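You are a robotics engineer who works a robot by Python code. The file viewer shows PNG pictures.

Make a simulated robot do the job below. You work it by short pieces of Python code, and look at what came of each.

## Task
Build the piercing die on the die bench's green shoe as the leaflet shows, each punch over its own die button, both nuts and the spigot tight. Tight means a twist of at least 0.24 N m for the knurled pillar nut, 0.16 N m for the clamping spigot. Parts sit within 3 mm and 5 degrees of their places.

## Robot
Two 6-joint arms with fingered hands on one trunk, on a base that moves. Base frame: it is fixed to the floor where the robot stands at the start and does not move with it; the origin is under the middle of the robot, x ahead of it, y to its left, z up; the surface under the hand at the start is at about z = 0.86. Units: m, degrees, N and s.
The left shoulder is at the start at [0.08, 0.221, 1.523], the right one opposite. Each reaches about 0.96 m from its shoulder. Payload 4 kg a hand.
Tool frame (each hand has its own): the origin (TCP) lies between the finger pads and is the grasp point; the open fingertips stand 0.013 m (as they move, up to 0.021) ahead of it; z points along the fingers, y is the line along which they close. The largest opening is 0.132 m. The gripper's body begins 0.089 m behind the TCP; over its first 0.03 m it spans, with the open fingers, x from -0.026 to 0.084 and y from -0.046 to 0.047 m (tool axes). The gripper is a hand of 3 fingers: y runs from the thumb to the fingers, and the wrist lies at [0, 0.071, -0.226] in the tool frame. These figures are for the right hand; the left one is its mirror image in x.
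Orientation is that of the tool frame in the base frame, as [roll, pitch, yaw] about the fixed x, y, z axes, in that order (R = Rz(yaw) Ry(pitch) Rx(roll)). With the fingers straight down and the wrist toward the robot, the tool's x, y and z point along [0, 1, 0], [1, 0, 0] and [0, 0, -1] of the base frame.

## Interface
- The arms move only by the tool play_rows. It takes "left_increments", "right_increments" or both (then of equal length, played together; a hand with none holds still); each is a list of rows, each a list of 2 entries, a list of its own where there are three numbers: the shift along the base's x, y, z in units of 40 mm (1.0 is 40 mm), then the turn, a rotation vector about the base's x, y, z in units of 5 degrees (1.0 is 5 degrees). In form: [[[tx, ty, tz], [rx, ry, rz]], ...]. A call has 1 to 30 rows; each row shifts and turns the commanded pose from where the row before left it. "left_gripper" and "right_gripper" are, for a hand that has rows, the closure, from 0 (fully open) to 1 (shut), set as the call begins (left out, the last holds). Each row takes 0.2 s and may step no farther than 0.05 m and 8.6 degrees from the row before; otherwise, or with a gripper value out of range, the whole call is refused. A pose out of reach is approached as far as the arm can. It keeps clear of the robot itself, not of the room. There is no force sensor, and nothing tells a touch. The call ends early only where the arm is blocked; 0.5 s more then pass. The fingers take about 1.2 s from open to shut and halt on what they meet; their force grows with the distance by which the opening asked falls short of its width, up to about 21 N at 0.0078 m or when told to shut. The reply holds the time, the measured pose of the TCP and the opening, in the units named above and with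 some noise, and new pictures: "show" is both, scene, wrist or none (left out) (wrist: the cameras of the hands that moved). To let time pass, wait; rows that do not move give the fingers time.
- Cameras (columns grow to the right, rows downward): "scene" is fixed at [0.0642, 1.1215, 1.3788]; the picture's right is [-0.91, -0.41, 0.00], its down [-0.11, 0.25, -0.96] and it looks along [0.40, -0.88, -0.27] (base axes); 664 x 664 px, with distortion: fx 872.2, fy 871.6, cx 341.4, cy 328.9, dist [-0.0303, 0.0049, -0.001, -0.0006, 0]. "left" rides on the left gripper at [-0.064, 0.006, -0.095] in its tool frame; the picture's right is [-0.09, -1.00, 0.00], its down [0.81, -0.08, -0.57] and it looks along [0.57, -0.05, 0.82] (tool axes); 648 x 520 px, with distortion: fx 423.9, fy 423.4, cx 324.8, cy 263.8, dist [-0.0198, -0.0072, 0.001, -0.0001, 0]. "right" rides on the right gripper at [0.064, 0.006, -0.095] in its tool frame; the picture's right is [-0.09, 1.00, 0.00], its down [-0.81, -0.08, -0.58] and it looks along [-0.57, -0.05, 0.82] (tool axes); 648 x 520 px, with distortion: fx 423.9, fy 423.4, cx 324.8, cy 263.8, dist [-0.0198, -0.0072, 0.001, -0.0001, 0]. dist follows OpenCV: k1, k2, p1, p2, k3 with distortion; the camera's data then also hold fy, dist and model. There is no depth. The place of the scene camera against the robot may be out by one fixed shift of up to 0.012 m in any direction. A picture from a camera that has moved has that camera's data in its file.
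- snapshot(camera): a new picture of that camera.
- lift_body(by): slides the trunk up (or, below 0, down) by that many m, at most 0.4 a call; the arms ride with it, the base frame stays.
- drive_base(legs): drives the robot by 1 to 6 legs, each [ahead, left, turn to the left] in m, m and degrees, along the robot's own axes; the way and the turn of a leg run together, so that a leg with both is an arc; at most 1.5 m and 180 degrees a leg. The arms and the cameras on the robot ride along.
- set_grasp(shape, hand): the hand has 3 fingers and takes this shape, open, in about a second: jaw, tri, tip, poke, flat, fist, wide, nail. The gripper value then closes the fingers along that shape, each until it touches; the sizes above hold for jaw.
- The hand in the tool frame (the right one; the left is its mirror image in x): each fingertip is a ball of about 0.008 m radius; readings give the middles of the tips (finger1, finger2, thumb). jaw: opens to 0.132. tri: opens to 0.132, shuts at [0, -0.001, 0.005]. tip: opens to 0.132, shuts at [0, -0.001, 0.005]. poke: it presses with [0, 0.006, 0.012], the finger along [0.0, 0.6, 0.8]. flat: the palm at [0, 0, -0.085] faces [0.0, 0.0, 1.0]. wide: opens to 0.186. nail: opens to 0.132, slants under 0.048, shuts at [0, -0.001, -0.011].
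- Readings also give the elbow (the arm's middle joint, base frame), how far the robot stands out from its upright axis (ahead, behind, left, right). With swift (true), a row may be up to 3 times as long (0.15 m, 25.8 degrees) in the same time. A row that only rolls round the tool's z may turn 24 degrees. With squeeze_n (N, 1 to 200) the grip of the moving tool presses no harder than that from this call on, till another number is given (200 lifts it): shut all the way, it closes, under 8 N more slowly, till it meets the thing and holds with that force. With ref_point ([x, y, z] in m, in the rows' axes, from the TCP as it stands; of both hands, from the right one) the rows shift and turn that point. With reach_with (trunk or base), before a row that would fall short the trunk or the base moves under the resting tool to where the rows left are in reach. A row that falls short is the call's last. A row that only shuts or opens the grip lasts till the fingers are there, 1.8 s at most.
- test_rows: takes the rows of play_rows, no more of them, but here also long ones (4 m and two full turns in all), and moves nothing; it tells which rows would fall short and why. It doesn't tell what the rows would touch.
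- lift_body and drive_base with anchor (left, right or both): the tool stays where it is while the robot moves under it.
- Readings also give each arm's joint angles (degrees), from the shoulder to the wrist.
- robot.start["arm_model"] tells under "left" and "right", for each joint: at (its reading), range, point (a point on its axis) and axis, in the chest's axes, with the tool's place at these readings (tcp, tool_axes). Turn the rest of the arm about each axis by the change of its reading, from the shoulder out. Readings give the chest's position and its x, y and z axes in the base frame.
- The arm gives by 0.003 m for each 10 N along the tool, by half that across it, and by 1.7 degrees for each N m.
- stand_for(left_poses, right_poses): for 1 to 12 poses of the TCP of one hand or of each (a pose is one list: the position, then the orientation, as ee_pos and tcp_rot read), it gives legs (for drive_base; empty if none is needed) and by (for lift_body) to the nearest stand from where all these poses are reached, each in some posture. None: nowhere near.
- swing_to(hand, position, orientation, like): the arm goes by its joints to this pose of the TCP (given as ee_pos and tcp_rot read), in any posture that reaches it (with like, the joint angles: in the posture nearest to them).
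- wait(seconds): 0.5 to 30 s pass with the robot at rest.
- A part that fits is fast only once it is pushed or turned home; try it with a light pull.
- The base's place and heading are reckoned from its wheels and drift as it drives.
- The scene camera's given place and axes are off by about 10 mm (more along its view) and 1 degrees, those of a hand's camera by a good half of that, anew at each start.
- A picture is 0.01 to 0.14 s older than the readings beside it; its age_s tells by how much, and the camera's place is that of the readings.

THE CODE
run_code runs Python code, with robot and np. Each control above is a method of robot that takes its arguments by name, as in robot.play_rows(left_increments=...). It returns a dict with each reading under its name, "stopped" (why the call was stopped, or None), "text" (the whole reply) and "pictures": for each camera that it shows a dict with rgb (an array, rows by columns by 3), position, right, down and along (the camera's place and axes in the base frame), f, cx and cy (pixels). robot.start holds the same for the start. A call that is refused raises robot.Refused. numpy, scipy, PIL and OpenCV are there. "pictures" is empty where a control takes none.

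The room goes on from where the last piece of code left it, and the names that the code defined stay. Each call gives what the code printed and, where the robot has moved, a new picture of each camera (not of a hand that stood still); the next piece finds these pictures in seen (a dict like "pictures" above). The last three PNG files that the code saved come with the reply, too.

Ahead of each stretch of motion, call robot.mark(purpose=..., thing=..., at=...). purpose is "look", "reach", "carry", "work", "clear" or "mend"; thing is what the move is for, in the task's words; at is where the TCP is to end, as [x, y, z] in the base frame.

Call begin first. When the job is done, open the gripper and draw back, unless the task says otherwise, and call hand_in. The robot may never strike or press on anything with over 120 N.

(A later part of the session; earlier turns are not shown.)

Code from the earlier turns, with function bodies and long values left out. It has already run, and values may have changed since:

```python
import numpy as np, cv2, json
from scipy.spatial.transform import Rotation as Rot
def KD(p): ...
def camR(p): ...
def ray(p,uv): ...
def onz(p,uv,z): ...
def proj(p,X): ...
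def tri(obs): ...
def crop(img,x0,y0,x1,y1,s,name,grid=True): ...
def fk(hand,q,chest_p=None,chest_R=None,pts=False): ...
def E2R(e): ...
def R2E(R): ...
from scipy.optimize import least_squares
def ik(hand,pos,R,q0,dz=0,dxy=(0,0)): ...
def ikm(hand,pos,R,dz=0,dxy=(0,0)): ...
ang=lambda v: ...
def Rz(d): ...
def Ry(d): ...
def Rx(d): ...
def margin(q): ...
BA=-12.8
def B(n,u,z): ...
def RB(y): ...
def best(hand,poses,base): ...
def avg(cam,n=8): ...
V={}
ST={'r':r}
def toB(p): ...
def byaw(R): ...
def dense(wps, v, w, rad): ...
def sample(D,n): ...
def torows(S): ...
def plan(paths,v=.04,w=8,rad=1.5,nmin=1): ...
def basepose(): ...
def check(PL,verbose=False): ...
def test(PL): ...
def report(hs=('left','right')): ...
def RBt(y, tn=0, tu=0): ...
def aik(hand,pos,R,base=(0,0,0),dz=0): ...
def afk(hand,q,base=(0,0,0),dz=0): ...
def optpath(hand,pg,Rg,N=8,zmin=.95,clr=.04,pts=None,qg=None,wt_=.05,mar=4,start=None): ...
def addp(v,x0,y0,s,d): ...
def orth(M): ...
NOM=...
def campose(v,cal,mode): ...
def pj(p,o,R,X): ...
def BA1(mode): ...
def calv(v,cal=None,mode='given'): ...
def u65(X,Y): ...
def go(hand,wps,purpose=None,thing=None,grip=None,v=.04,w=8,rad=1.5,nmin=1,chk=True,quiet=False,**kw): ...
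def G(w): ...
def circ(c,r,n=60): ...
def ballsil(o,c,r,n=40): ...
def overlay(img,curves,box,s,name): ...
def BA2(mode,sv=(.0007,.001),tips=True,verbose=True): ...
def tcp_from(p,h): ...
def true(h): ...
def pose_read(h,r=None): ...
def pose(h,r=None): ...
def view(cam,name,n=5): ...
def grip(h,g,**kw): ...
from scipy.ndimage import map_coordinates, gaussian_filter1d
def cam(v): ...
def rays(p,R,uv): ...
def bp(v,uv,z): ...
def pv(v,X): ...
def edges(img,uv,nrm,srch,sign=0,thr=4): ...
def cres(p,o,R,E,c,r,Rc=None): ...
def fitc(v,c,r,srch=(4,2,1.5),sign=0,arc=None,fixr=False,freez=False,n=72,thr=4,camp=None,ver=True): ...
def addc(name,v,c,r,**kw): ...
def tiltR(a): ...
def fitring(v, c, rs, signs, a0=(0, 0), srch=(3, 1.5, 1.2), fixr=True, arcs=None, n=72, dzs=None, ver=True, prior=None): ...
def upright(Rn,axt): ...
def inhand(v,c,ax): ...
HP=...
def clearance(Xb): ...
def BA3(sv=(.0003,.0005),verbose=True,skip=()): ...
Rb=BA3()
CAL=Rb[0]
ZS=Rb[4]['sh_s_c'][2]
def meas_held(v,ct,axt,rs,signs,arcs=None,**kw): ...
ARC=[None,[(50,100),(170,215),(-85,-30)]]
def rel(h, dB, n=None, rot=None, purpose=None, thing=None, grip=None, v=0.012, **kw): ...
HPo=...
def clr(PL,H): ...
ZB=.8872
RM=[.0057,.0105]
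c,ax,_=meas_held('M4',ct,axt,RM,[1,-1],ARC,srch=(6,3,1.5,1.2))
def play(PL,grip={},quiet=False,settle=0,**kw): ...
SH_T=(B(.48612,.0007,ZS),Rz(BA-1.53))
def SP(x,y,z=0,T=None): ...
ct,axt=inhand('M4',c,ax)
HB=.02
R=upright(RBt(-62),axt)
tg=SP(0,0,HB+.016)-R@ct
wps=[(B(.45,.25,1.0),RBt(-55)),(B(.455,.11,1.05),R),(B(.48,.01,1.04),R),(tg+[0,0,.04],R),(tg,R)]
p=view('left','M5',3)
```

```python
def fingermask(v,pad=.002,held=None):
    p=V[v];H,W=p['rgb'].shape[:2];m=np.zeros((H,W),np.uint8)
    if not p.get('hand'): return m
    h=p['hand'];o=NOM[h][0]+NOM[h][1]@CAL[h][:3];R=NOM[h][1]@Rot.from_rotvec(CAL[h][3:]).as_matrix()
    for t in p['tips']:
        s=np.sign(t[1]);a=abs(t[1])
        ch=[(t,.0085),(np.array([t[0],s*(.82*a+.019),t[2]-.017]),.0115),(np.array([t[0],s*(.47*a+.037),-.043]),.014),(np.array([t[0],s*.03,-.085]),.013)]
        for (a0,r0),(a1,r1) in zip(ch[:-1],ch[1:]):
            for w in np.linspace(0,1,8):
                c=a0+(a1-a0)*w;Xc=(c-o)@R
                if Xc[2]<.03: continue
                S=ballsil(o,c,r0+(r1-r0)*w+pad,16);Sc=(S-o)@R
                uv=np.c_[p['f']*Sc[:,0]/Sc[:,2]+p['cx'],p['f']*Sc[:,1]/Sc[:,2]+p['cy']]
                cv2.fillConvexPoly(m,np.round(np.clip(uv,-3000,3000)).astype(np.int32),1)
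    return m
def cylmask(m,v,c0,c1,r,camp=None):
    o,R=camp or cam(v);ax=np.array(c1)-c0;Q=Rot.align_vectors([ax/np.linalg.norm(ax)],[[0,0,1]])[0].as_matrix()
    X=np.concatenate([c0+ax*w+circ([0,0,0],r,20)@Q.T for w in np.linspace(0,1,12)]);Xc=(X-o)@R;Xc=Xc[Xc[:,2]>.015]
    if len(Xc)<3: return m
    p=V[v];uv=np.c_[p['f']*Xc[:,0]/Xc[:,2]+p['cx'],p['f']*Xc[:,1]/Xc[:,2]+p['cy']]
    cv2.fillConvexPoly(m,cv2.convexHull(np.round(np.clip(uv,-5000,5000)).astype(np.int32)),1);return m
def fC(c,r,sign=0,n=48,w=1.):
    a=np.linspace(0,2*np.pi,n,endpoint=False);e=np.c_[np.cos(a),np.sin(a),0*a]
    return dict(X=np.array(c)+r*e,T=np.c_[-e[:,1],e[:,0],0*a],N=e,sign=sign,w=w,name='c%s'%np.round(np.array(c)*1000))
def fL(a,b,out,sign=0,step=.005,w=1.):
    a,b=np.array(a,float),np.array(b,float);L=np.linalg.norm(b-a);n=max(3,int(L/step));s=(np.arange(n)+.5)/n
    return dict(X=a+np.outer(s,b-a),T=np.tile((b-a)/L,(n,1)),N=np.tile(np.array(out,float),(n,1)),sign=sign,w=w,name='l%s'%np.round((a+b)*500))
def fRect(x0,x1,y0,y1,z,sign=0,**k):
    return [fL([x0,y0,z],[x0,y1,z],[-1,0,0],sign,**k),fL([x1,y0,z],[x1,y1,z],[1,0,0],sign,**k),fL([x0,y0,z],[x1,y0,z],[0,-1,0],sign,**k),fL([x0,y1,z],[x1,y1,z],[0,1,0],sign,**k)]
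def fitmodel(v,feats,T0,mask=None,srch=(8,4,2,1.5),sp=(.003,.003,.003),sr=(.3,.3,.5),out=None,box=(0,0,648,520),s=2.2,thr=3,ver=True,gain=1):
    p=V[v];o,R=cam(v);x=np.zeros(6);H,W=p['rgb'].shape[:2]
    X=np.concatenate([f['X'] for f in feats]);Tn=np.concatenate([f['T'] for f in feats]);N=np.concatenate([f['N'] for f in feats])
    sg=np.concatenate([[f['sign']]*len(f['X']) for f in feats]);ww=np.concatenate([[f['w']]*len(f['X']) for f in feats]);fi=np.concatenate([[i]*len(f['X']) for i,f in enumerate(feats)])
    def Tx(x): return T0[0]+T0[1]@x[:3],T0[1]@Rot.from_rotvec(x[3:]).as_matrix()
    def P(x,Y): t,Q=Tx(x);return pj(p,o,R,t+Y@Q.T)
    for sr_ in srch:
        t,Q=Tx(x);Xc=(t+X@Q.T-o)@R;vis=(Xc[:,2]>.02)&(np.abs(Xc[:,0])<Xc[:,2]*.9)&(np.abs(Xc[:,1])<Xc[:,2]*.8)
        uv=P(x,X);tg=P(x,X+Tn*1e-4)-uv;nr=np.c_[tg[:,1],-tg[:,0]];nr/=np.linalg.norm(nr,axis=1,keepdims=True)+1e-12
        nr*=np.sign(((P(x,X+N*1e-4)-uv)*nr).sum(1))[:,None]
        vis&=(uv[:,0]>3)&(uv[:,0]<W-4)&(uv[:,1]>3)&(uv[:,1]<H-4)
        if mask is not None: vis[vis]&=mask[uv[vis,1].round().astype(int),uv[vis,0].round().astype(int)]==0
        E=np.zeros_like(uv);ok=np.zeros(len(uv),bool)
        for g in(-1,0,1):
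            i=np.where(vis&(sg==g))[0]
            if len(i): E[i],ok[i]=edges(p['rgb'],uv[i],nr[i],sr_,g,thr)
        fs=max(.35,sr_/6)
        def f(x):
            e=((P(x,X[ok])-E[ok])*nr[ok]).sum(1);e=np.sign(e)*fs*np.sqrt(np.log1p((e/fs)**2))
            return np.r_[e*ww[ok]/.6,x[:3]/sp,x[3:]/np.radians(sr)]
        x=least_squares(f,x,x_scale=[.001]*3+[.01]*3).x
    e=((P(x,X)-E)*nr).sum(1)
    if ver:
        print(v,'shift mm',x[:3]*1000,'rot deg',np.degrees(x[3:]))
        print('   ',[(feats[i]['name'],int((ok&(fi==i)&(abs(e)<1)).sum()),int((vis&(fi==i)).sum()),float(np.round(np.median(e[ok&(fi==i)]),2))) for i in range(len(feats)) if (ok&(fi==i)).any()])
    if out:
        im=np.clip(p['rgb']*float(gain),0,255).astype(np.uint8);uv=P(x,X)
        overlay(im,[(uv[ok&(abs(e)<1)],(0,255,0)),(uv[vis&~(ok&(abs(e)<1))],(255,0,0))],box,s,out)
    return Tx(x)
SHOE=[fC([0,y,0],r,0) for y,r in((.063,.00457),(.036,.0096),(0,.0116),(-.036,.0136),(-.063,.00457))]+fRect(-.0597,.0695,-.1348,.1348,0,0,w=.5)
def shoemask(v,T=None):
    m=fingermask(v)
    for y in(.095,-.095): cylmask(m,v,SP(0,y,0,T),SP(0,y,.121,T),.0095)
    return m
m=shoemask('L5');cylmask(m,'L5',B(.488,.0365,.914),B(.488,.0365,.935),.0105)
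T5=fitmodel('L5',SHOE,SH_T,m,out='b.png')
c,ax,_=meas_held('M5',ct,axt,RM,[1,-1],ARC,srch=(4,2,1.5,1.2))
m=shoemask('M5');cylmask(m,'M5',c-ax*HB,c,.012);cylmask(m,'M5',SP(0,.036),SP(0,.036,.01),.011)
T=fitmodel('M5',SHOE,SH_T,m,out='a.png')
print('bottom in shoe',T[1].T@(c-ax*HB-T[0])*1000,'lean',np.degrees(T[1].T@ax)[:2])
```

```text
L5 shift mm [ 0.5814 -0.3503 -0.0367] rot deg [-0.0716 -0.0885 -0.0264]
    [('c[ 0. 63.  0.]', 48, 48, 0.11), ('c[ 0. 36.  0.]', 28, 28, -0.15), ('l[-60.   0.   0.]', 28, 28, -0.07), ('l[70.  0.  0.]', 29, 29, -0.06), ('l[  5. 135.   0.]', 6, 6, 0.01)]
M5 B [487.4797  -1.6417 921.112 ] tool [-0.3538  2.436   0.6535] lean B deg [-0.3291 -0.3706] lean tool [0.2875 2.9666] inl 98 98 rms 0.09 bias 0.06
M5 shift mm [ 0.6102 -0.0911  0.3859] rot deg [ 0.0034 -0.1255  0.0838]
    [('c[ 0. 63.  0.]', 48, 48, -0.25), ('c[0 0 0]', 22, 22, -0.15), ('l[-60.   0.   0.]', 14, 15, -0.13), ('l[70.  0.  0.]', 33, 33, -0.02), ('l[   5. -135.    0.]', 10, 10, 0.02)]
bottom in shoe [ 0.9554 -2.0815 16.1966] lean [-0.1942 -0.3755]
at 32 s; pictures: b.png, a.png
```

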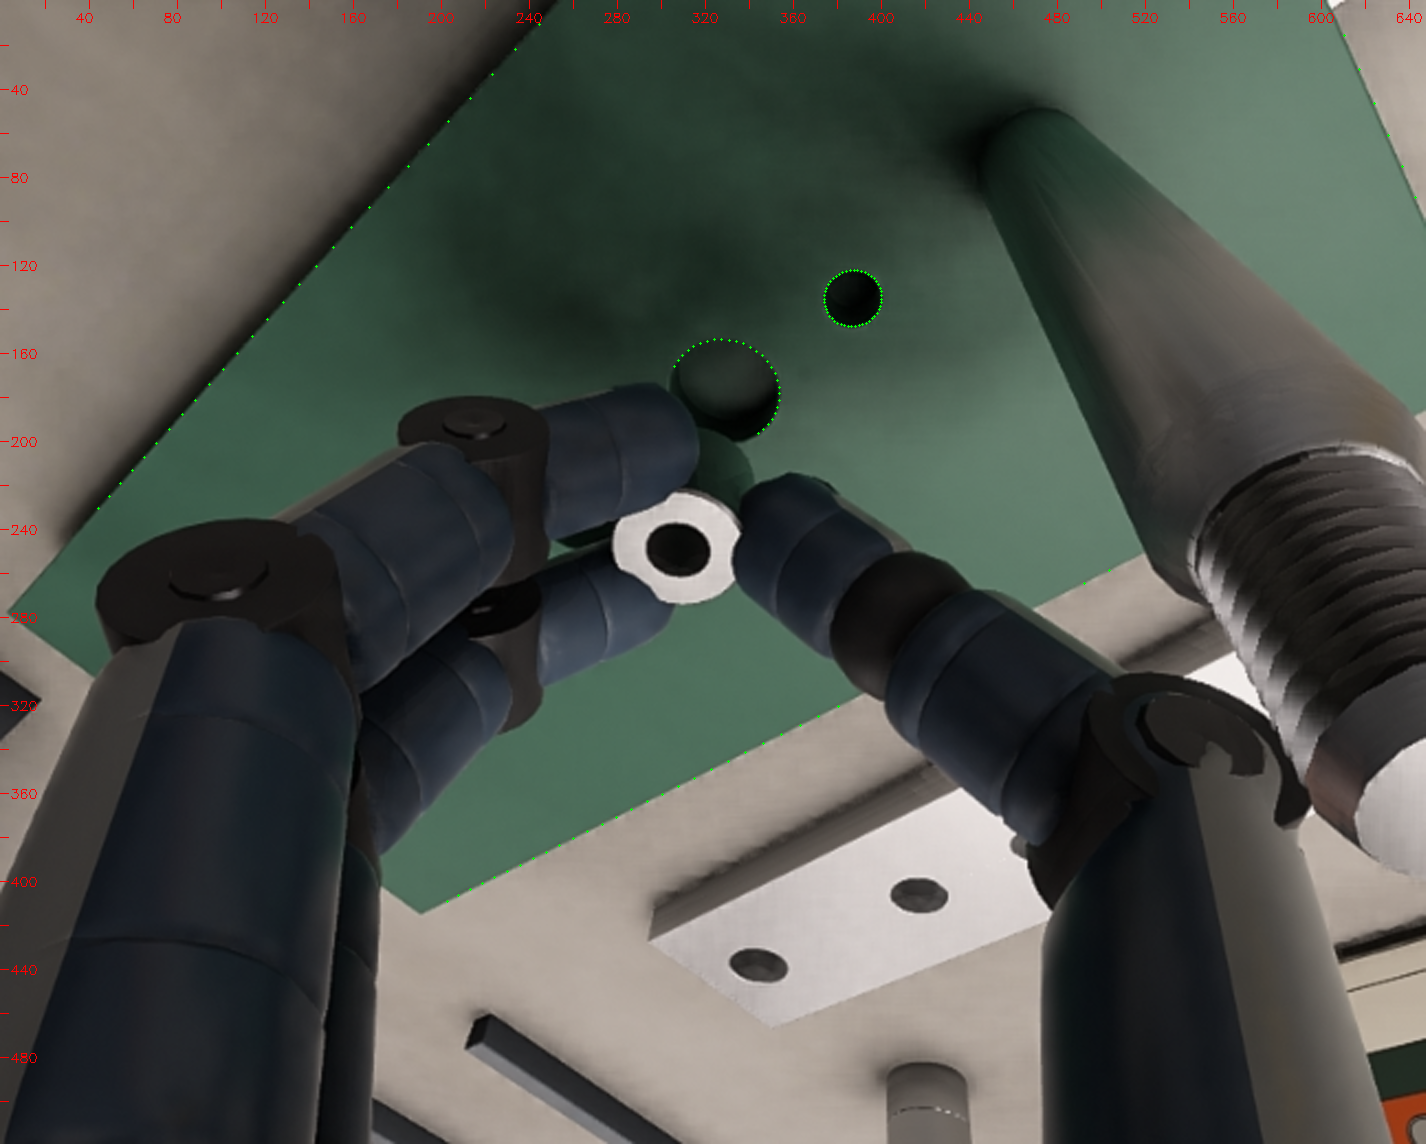

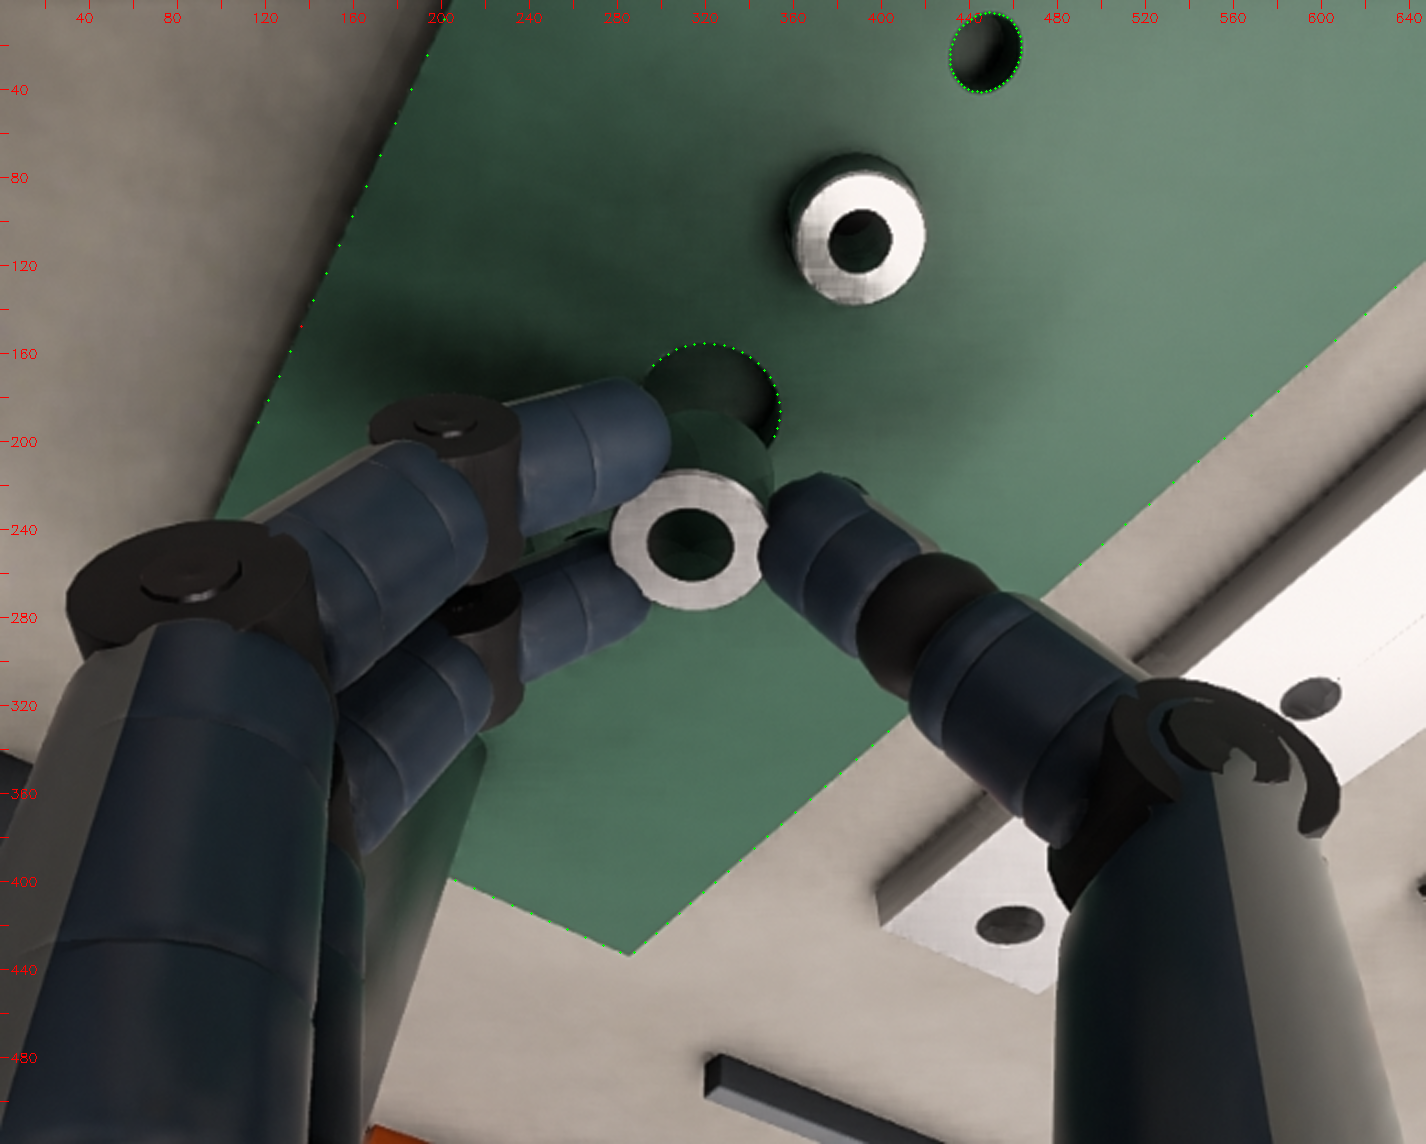

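```python
def btn_check(v,rs,y,others,out=None):
    global ct,axt
    view('left',v,2);c,ax,_=meas_held(v,ct,axt,rs,[1,-1],ARC,srch=(4,2,1.5,1.2));ct,axt=inhand(v,c,ax)
    m=shoemask(v);cylmask(m,v,c-ax*HB,c,rs[1]+.0015)
    for yy,rr in others: cylmask(m,v,SP(0,yy),SP(0,yy,.01),rr+.002)
    T=fitmodel(v,SHOE,SH_T,m,out=out);e=T[1].T@(c-ax*HB-SP(0,y,0,T))
    print('bottom vs hole',e*1000,'lean',np.degrees(T[1].T@ax)[:2]);return e
def S2B(d): return Rz(-1.53)@np.array(d,float)
ct,axt=inhand('M5',c,ax);e=T[1].T@(c-ax*HB-T[0])
rel('left',S2B([0,0,.002]-e),settle=1)
e=btn_check('M6',RM,0,[(.036,.009)])
```

```text
moved [ -0.935    2.7615 -12.7   ] now [488.5861   2.5078 908.6   ] w 0.0131 t 33.2 None
M6 B [486.7063   1.6075 907.0342] tool [-0.4145  1.4953  0.4839] lean B deg [ 2.6069 -0.4807] lean tool [1.7673 0.376 ] inl 99 99 rms 0.10 bias 0.03
M6 shift mm [-0.1728 -0.0192 -0.0748] rot deg [ 0.066  -0.1295  0.0956]
    [('c[ 0. 63.  0.]', 48, 48, -0.27), ('c[  0. -36.   0.]', 4, 4, 0.12), ('l[-60.   0.   0.]', 13, 14, 0.1), ('l[70.  0.  0.]', 31, 31, -0.0), ('l[   5. -135.    0.]', 9, 9, -0.01)]
bottom vs hole [-0.1718  1.0887  2.6013] lean [ 2.7476 -0.3494]
at 33 s; pictures: scene, left
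```

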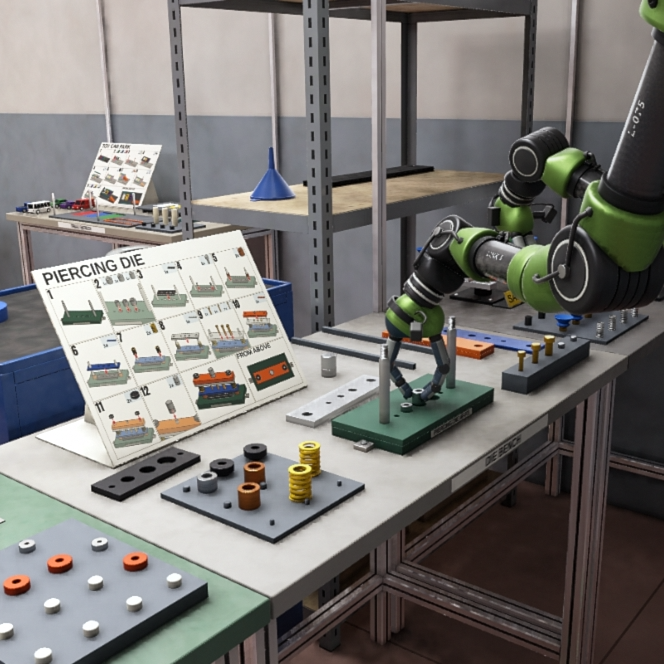

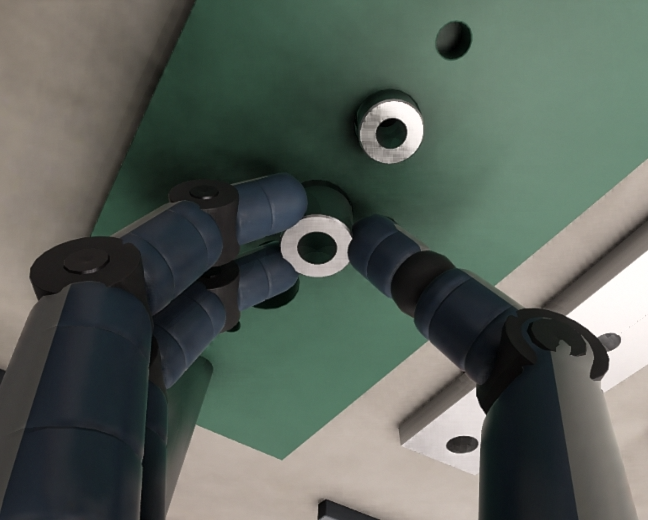

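```python
LOG=[]
def rows_(h,steps,purpose=None,thing=None,grip=None,**kw):
    # steps: list of (bench shift, bench rotvec in deg)
    rw=[[list(map(float,B(*d)/.04)),list(map(float,B(*a)/5))] for d,a in steps]
    p0,_=pose_read(h)
    if purpose: robot.mark(purpose=purpose,thing=thing,at=[float(x) for x in p0+sum(B(*d) for d,a in steps)])
    if grip is not None: kw[h+'_gripper']=float(grip)
    r=robot.play_rows(**{h+'_increments':rw},**kw);ST['r']=r;p1,_=pose_read(h)
    print('cmd',sum(np.array(d) for d,a in steps)*1000,'moved',toB(p1-p0)*1000,'now',toB(p1)*1000,'w',r[h+'_grip_width'],'t',r['time'],r['stopped']);return r
Z3=(0,0,0)
def level_step(h,v,pt,ax):
    # rotation that makes ax vertical while keeping point pt in place -> (bench shift, bench rotvec deg)
    tp=V[v]['tt'][0];rv=np.cross(ax,[0,0,1.]);Q=Rot.from_rotvec(rv).as_matrix()
    return toB((pt-tp)-Q@(pt-tp)),np.degrees(toB(rv))
tp,tR=V['M6']['tt'];ax=tR@axt;c=tp+tR@ct
d,a=level_step('left','M6',c-ax*HB,ax);d=d+S2B([-e[0],-e[1]*.85,-.0005]);print(d,a)
rows_('left',[(d,a),(Z3,Z3),((0,0,-.002),Z3),((0,0,-.003),Z3),((0,0,-.0022),Z3)],'carry','middle die button')
e=btn_check('M7',RM,0,[(.036,.009)])
```

```text
[-0.0008 -0.0008 -0.0004] [-0.4807 -2.6069  0.    ]
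cmd [-0.7833 -0.7581 -7.6124] moved [-0.2882 -0.9884 -7.2   ] now [488.2979   1.5194 901.4   ] w 0.0131 t 34.5 None
M7 B [485.6181   1.3668 899.798 ] tool [-0.4141  1.4743  0.4826] lean B deg [0.3996 0.1865] lean tool [1.7259 0.2949] inl 100 100 rms 0.09 bias 0.02
M7 shift mm [-0.6625  0.3951 -0.4927] rot deg [ 0.1362 -0.0073  0.0124]
    [('c[ 0. 63.  0.]', 47, 48, -0.21), ('c[  0. -36.   0.]', 10, 10, 0.1), ('l[-60.   0.   0.]', 14, 14, -0.12), ('l[70.  0.  0.]', 30, 30, -0.03), ('l[   5. -135.    0.]', 9, 9, 0.03)]
bottom vs hole [ 0.0048  0.1792 -4.2374] lean [0.4018 0.3332]
at 35 s; pictures: scene, left
```

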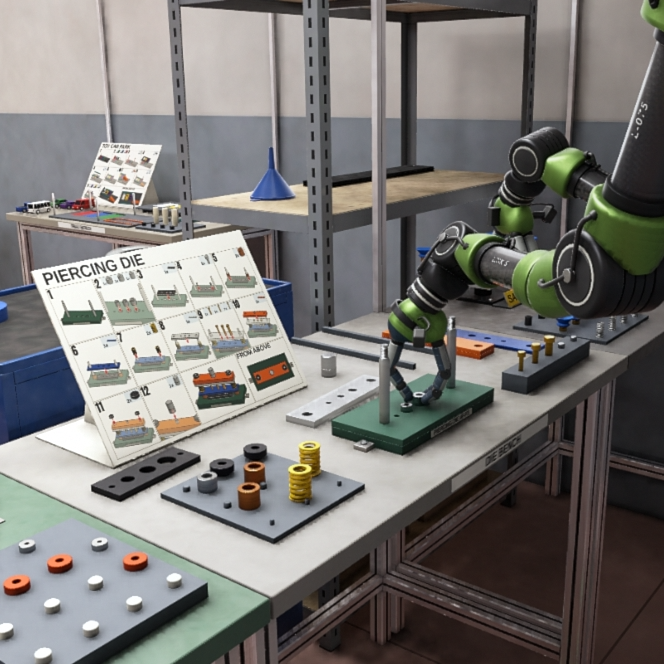

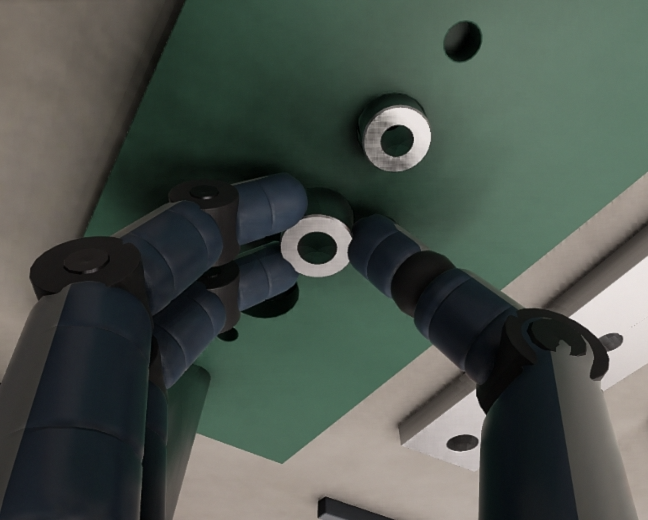

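```python
robot.mark(purpose='clear',thing='middle die button',at=list(map(float,pose_read('left')[0])))
grip('left',G(.034))
view('left','M8',2);c,ax,_=fitring('M8',bp('M8',pv('M8',SP(0,0,.01))[0],ZS+.01),RM,[1,-1],srch=(6,3,1.5,1.2))
print('top over shoe',c[2]-ZS)
if abs(c[2]-ZS-.01)<.002:
    p0,R0_=pose('left');R=RBt(-62)
    tg=B(.571,.384,.8884)-R@[0,.002,0]
    wps=[(p0+[0,0,.07],R),(B(.49,.015,1.04),R),(B(.51,.13,1.05),R),(B(.56,.33,.975),R),(tg+[0,0,.04],R)]
    clr(plan({'left':wps},rad=1.0),HPo)
    go('left',wps,'reach','large die button',rad=1.0,settle=1)
    p=view('left','G1',2);crop(p['rgb'],100,0,600,400,3,'a.png')
```

```text
w 0.0329 [[-0.0119, 0.0236, 0.0049], [0.0123, 0.0255, 0.0052], [0.0002, -0.0264, 0.004]] None 35.7
M8 B [486.799    1.2861 895.0736] tool [-0.3883  1.6002  5.1544] lean B deg [0.0166 0.0829] lean tool [1.7573 0.6417] inl 140 140 rms 0.11 bias 0.03
top over shoe 0.010545256364127287
[0.041, 0.042, 0.043, 0.066, 0.062, 0.043, 0.03, 0.032, 0.027, 0.062, 0.079, 0.113, 0.149, 0.179, 0.162, 0.148, 0.142]
left B [0.5733 0.3847 0.9267] byaw 297.61 z [ 0.0031 -0.0019 -1.    ] w 0.0334 [1.2, 17.6, 0.0, 75.0, -10.6, -53.7, -163.0]
t 39.4 stopped None base [-0.0008, -0.0015, 0.1] chest z 1.5223
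  err mm [ 0.5615 -0.2353 -1.6907] deg [-0.1431 -0.149  -0.3859]
at 39 s; pictures: scene, left, a.png
```

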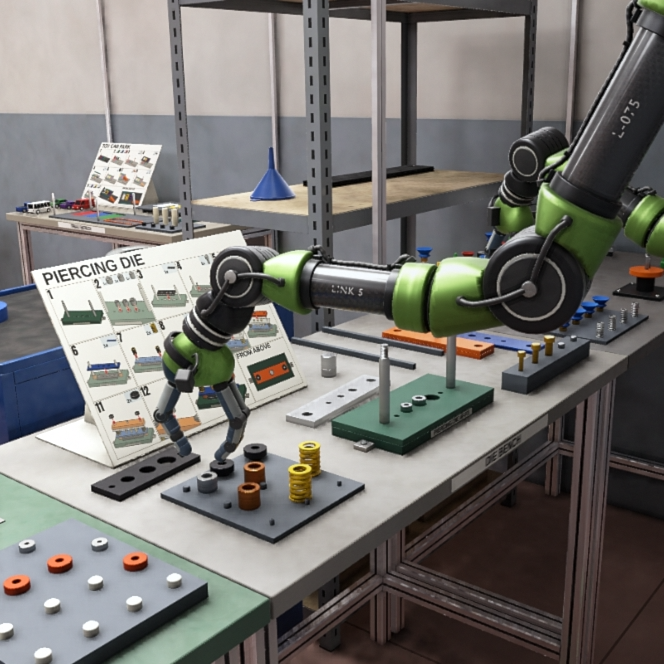

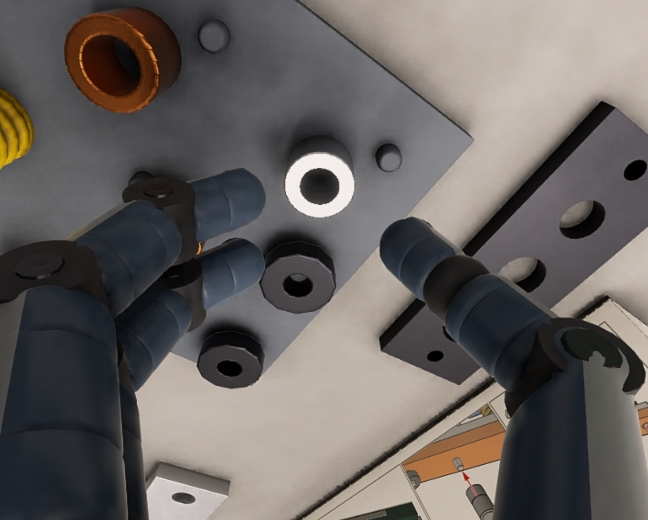

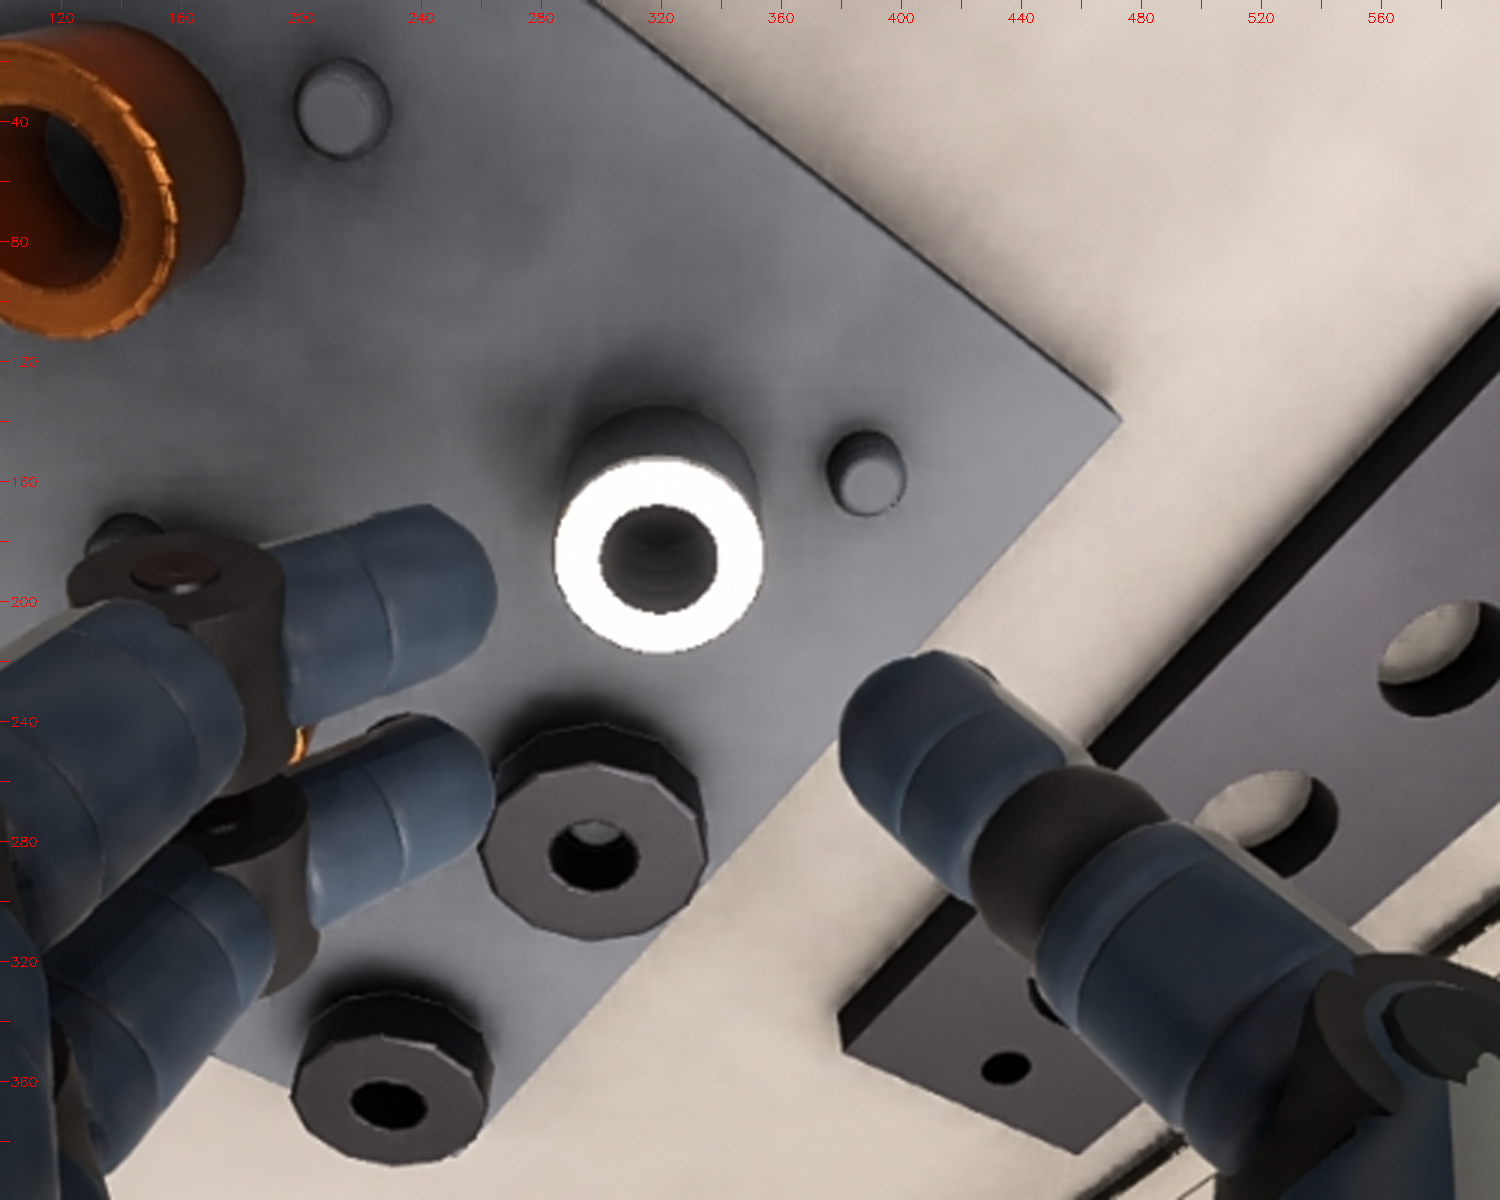

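```python
c,ri,_=addc('bb_in','G1',bp('G1',(319,186),ZB),.0072,sign=1);c2,ro,_=addc('bb_out','G1',c,.0125,sign=-1)
addc('nutA_in','G1',bp('G1',(297.5,284.5),.88),.006,sign=1,arc=[(-30,210)]);addc('nutB_in','G1',bp('G1',(229,368),.88),.006,sign=1)
addc('spA_in','G1',bp('G1',(110,65),.8925),.009,sign=0,srch=(6,3,1.5))
R=RBt(-62);print('peg in tool',R.T@(bp('G1',(389,160),.8735)-c))
tg=c+[0,0,.001]-R@[-.0004,.0015,0]
go('left',[(tg+[0,0,.02],R),(tg,R)],'reach','large die button',v=.02,settle=1)
p=view('left','G2',2);tp,tR=p['tt']
c,ri,_=addc('bb_in','G2',bp('G2',(317,244),ZB),ri,sign=1,srch=(8,3,1.5));c2,ro,_=addc('bb_out','G2',c,ro,sign=-1)
e=tR.T@(c-tp);print(e*1000)
```

```text
G1 B [571.573  385.6576 887.2   ] dia 14.26 n 72/72 rms 0.18
G1 B [571.5752 385.7296 887.2   ] dia 25.15 n 69/72 rms 0.21
G1 B [590.9684 337.556  880.    ] dia 13.30 n 45/72 rms 0.14
G1 B [589.4034 271.3616 880.    ] dia 12.64 n 70/72 rms 0.34
G1 B [497.2487 387.0125 892.5   ] dia 17.10 n 72/72 rms 0.23
peg in tool [-0.0069 -0.0261  0.0137]
left B [0.5734 0.3863 0.888 ] byaw 298.16 z [-0.0015  0.0061 -1.    ] w 0.0338 [1.1, 18.6, 0.0, 67.1, -12.8, -47.1, -160.5]
t 41.0 stopped None base [-0.0008, -0.0015, 0.1] chest z 1.5223
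  err mm [ 0.2971  0.2941 -0.1791] deg [0.3596 0.0086 0.1553]
G2 B [572.0307 384.5698 887.2   ] dia 14.39 n 72/72 rms 0.11
G2 B [572.0213 384.6033 887.2   ] dia 25.00 n 72/72 rms 0.16
[0.8951 2.0106 0.8124]
at 41 s; pictures: scene, left
```

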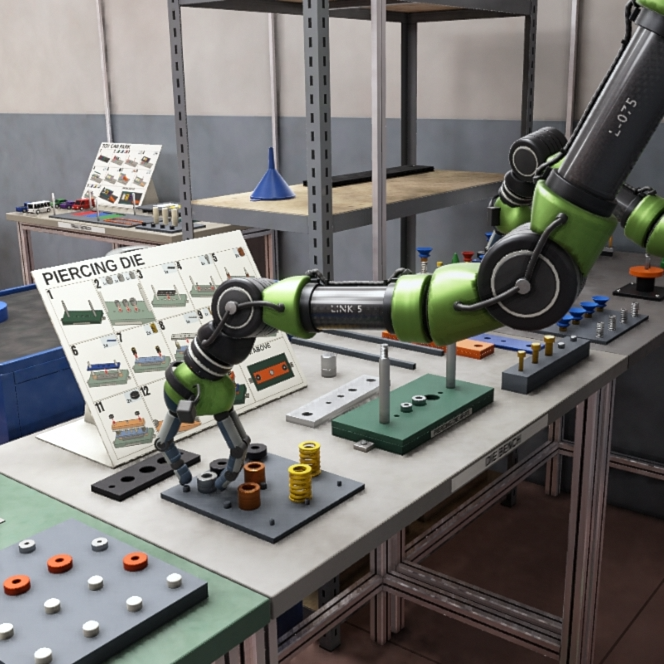

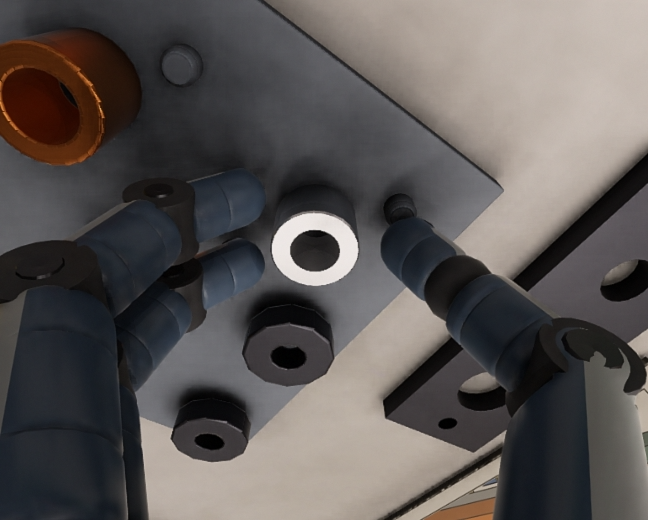

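```python
RG=[.0072,.0125]
d=toB(tR@(e-[-.0004,.0016,.001]))
rows_('left',[(d,Z3),(Z3,Z3),(Z3,Z3),(Z3,Z3),(Z3,Z3)],'reach','large die button',grip=1,squeeze_n=8)
view('left','G3',2);c,ax,_=fitring('G3',bp('G3',(317,245),ZB),RG,[1,-1],arcs=ARC,srch=(6,3,1.5,1.2));ct,axt=inhand('G3',c,ax)
p0,R0_=pose('left');R=upright(RBt(-72),axt);tg=SP(0,-.036,HB+.016)-R@ct
wps=[(p0+[0,0,.045],R0_),(B(.54,.25,1.01),RBt(-65)),(B(.51,.11,1.05),R),(B(.488,-.02,1.04),R),(tg+[0,0,.04],R),(tg,R)]
clr(plan({'left':wps},rad=1.0),HP)
go('left',wps,'carry','large die button',rad=1.0,settle=2)
e=btn_check('G4',RG,-.036,[(.036,.009),(0,.011)],out='a.png')
```

```text
cmd [ 0.2494 -1.3368  0.179 ] moved [-1.4673 -1.6665 -0.5   ] now [571.1596 385.6225 889.    ] w 0.0185 t 42.7 None
G3 B [572.2551 384.2838 882.5702] tool [1.2574 1.3138 5.7929] lean B deg [0.1893 8.4599] lean tool [-7.758  -4.1701] inl 10 12 rms 0.17 bias 0.02
[0.13, 0.139, 0.156, 0.173, 0.179, 0.146, 0.111, 0.075, 0.061, 0.026, 0.018, 0.024, 0.055, 0.064, 0.046, 0.04, 0.038, 0.038]
left B [ 0.4849 -0.0372  0.9259] byaw 288.42 z [ 0.0315  0.1504 -0.9881] w 0.0176 [-53.4, 18.9, 0.0, 71.9, -42.4, -74.3, -118.3]
t 46.6 stopped None base [-0.0008, -0.0015, 0.1] chest z 1.5227
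  err mm [-0.9106 -2.6308 -0.6531] deg [-0.1058 -0.2358  0.1004]
G4 B [484.7951 -37.5153 921.6718] tool [0.7955 0.5581 4.0932] lean B deg [2.8892 0.5639] lean tool [-7.2466 -7.304 ] inl 11 16 rms 0.17 bias -0.02
G4 shift mm [ 0.4364  0.023  -1.2397] rot deg [ 0.1172 -0.0952  0.0752]
    [('c[  0. -36.   0.]', 12, 18, 0.07), ('l[-60.   0.   0.]', 14, 14, 0.04), ('l[70.  0.  0.]', 31, 31, -0.06), ('l[   5. -135.    0.]', 8, 8, 0.15)]
bottom vs hole [-1.7633 -2.4438 18.4913] lean [2.9691 0.7541]
at 47 s; pictures: scene, left, a.png
```

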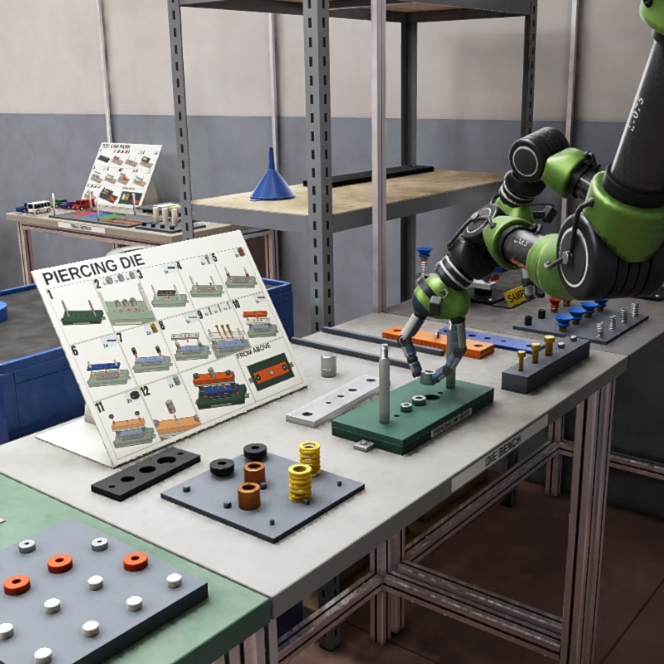

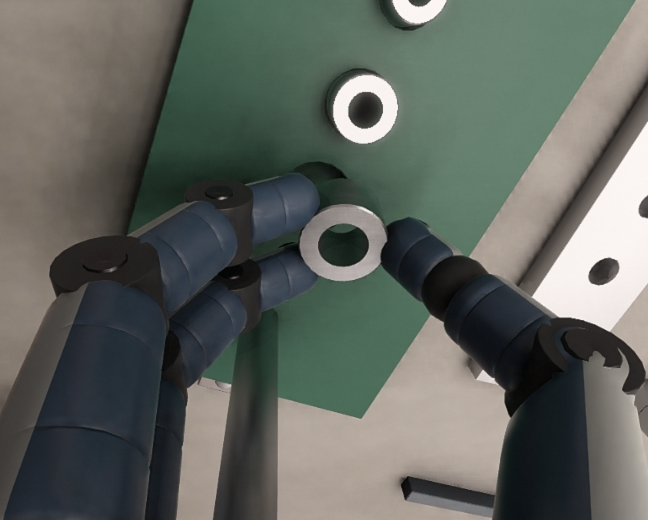

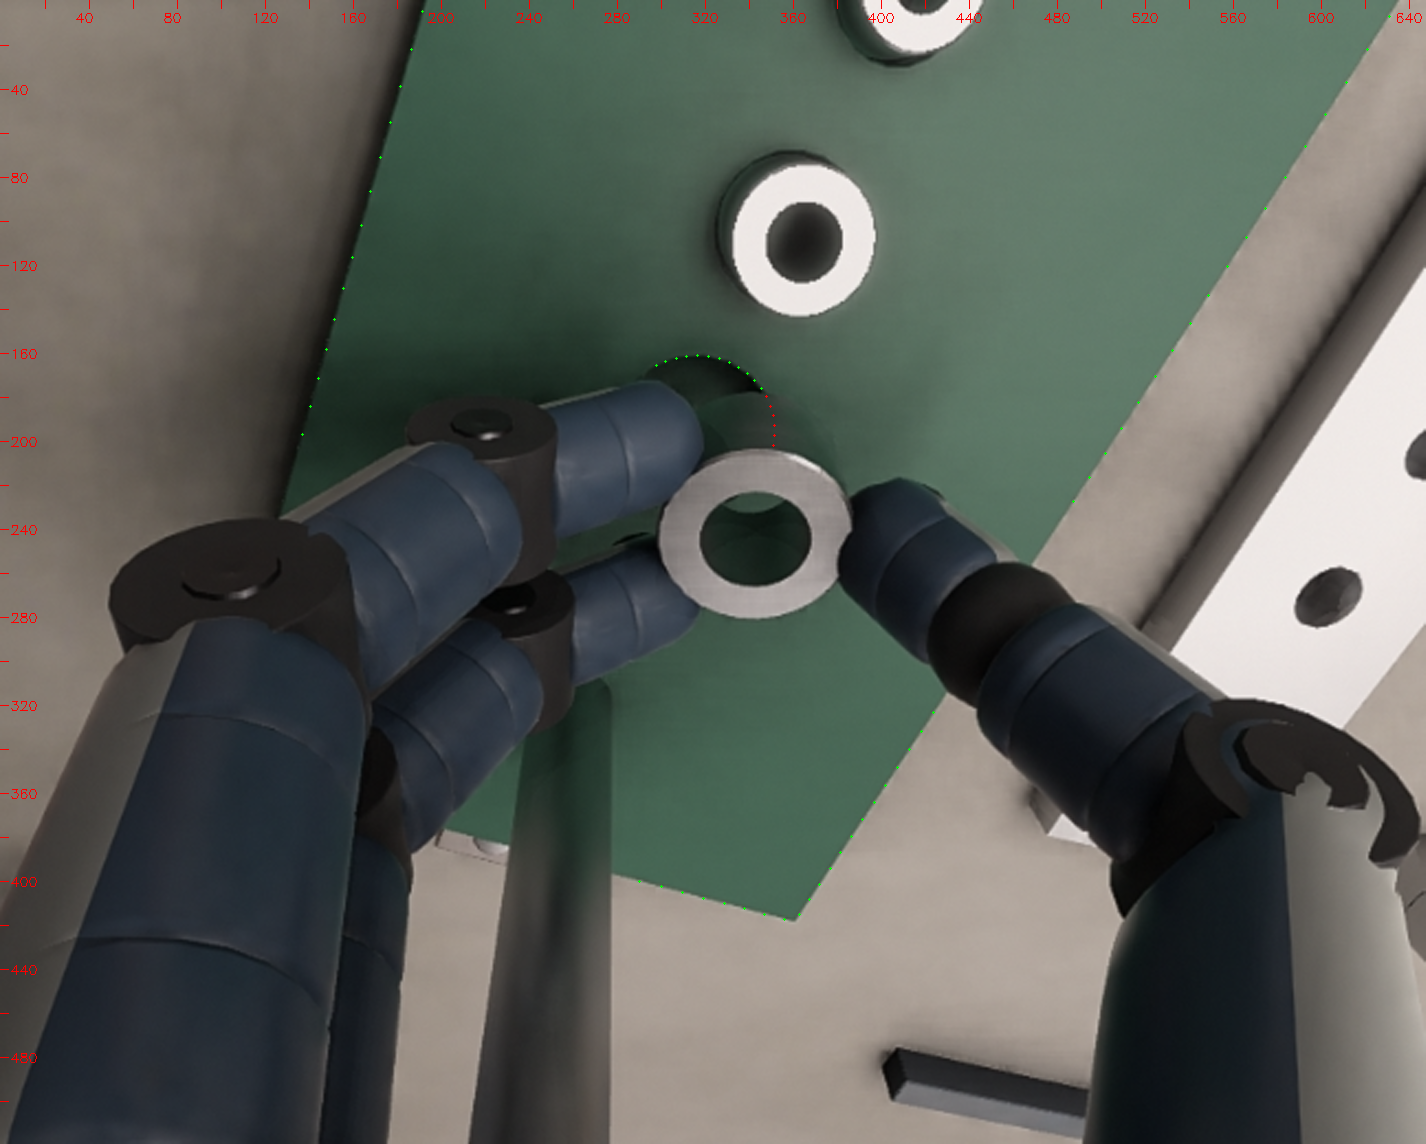

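```python
print(V['G3']['tips'],V['G4']['tips'])
def find_ring(v,ct,r,rad=30):
    # coarse search for a dark bore in a bright ring near the expected tool position
    p=V[v];tp,tR=p['tt'];g=p['rgb'].astype(float).mean(2);c=tp+tR@ct
    Q=tR@np.diag([1,-1,-1.]);ui=pv(v,c+circ([0,0,0],r*.85,32)@Q.T);uo=pv(v,c+circ([0,0,0],r*1.18,32)@Q.T);best=(-1e9,0,0)
    for du in range(-rad,rad+1):
        for dv in range(-rad,rad+1):
            a=map_coordinates(g,[uo[:,1]+dv,uo[:,0]+du],order=1)-map_coordinates(g,[ui[:,1]+dv,ui[:,0]+du],order=1)
            s=np.sqrt(np.clip(a,0,None)).mean()
            if s>best[0]: best=(s,du,dv)
    uv=pv(v,c)[0]+best[1:];o,R=cam(v);d=rays(p,R,uv)[0];n=tR[:,2];return o+d*((c-o)@n)/(d@n)
def held(v,ct,rs,arcs=ARC,signs=(1,-1),minin=60,**kw):
    c0=find_ring(v,ct,rs[0]);tp,tR=V[v]['tt']
    c,ax,Es=fitring(v,c0,rs,list(signs),a0=Rot.align_vectors([-tR[:,2]],[[0,0,1]])[0].as_rotvec()[:2],arcs=arcs,srch=(4,2.5,1.5,1.2),**kw)
    assert len(Es[0])>=minin,'ring fit failed'
    return c,ax
held('G3',np.array([0,0,.001]),RG);c,ax=held('G4',np.array([0,0,.001]),RG);ct,axt=inhand('G4',c,ax)
crop(V['G3']['rgb'],200,130,480,330,4,'a.png')
```

```text
[[-0.0115  0.0104  0.0053]
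 [ 0.0122  0.0087  0.0058]
 [-0.0002 -0.0267  0.0037]] [[-0.0115  0.0104  0.0053]
 [ 0.0124  0.0077  0.0047]
 [-0.0004 -0.0247  0.0038]]
G3 B [577.9662 391.2492 887.6091] tool [-2.2343 -7.0054  0.7806] lean B deg [0.041  0.0941] lean tool [-0.4509 -0.1022] inl 104 104 rms 0.13 bias -0.01
G4 B [489.8214 -33.29   926.5415] tool [-2.2523 -5.876   0.0752] lean B deg [-2.2657 -7.9499] lean tool [-0.7851  0.2277] inl 95 95 rms 0.12 bias 0.09
at 47 s; pictures: a.png
```

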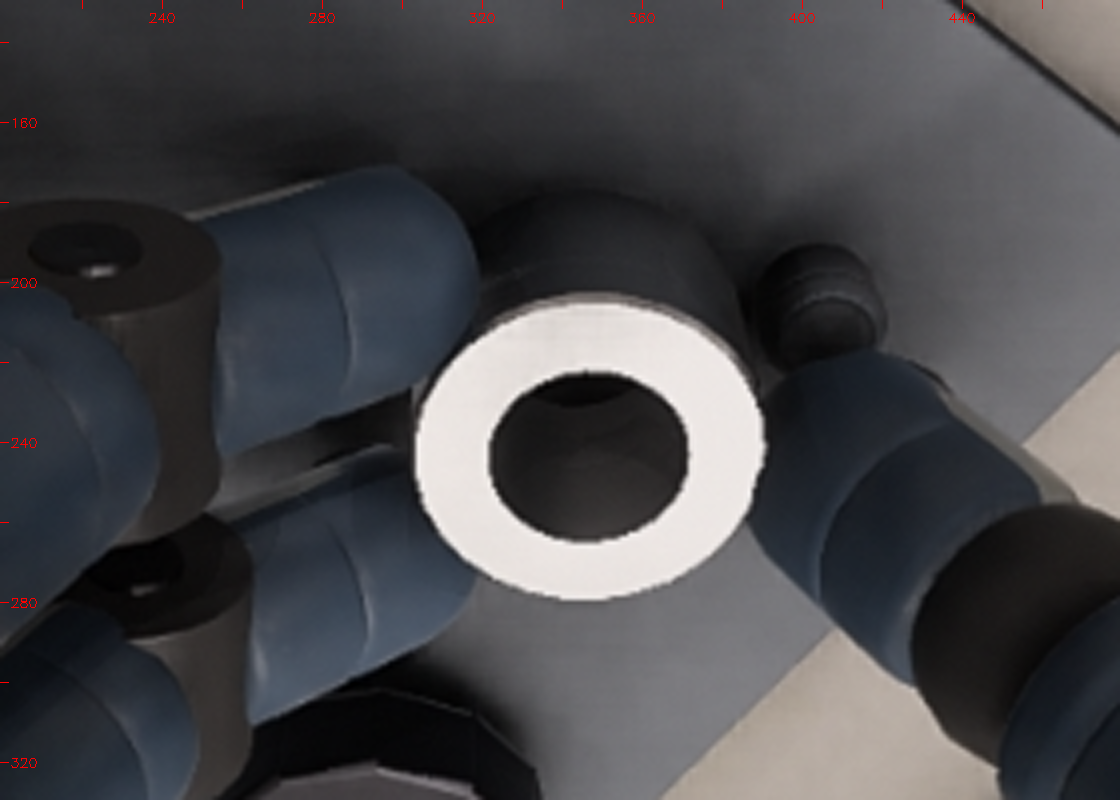

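```python
def btn_check(v,rs,y,others,out=None,new=True):
    global ct,axt,c,ax,T
    if new: view('left',v,2)
    c,ax=held(v,ct,rs);ct,axt=inhand(v,c,ax)
    m=shoemask(v);cylmask(m,v,c-ax*HB,c,rs[1]+.0015)
    for yy,rr in others: cylmask(m,v,SP(0,yy),SP(0,yy,.01),rr+.002)
    T=fitmodel(v,SHOE,SH_T,m,out=out);e=T[1].T@(c-ax*HB-SP(0,y,0,T))
    print('bottom vs hole',e*1000,'lean',np.degrees(T[1].T@ax)[:2]);return e
OT=[(.036,.009),(0,.011)]
e=btn_check('G4',RG,-.036,OT,new=False)
R=upright(RBt(-72),axt);tg=SP(0,-.036,HB+.003,T)-R@ct
go('left',[(tg+[0,0,.008],R),(tg,R)],'carry','large die button',v=.012,w=5,settle=1)
e=btn_check('G5',RG,-.036,OT)
```

```text
G4 B [489.8215 -33.29   926.5415] tool [-2.2523 -5.876   0.0752] lean B deg [-2.2657 -7.9499] lean tool [-0.7851  0.2277] inl 95 95 rms 0.12 bias 0.09
G4 shift mm [ 0.4544  0.0488 -1.2174] rot deg [ 0.1099 -0.0617  0.0722]
    [('c[  0. -36.   0.]', 10, 10, 0.06), ('l[-60.   0.   0.]', 14, 14, 0.02), ('l[70.  0.  0.]', 31, 31, -0.05), ('l[   5. -135.    0.]', 8, 8, 0.14)]
bottom vs hole [ 4.8558  4.9062 23.4943] lean [-2.0015 -7.8963]
left B [ 0.4818 -0.0364  0.9078] byaw 288.13 z [-0.0074  0.0093 -0.9999] w 0.0181 [-50.2, 16.4, 0.0, 73.6, -34.7, -69.1, -118.2]
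t 48.0 stopped None base [-0.0008, -0.0015, 0.1] chest z 1.5227
  err mm [1.0325 2.8412 1.4599] deg [-0.1474 -0.005   0.1358]
G5 B [486.7659 -32.2792 907.606 ] tool [-2.3726 -6.0308  0.165 ] lean B deg [-0.4274  0.6932] lean tool [-1.4296  0.4265] inl 95 95 rms 0.11 bias 0.05
G5 shift mm [ 0.5054  1.8876 -0.3348] rot deg [0.1005 0.0097 0.1055]
    [('c[0 0 0]', 2, 2, -0.0), ('c[  0. -36.   0.]', 8, 8, -0.04), ('l[-60.   0.   0.]', 10, 12, -0.07), ('l[70.  0.  0.]', 23, 23, -0.02), ('l[   5. -135.    0.]', 10, 10, 0.13)]
bottom vs hole [1.1113 0.9282 3.4762] lean [-0.4541  0.7829]
at 48 s; pictures: scene, left
```

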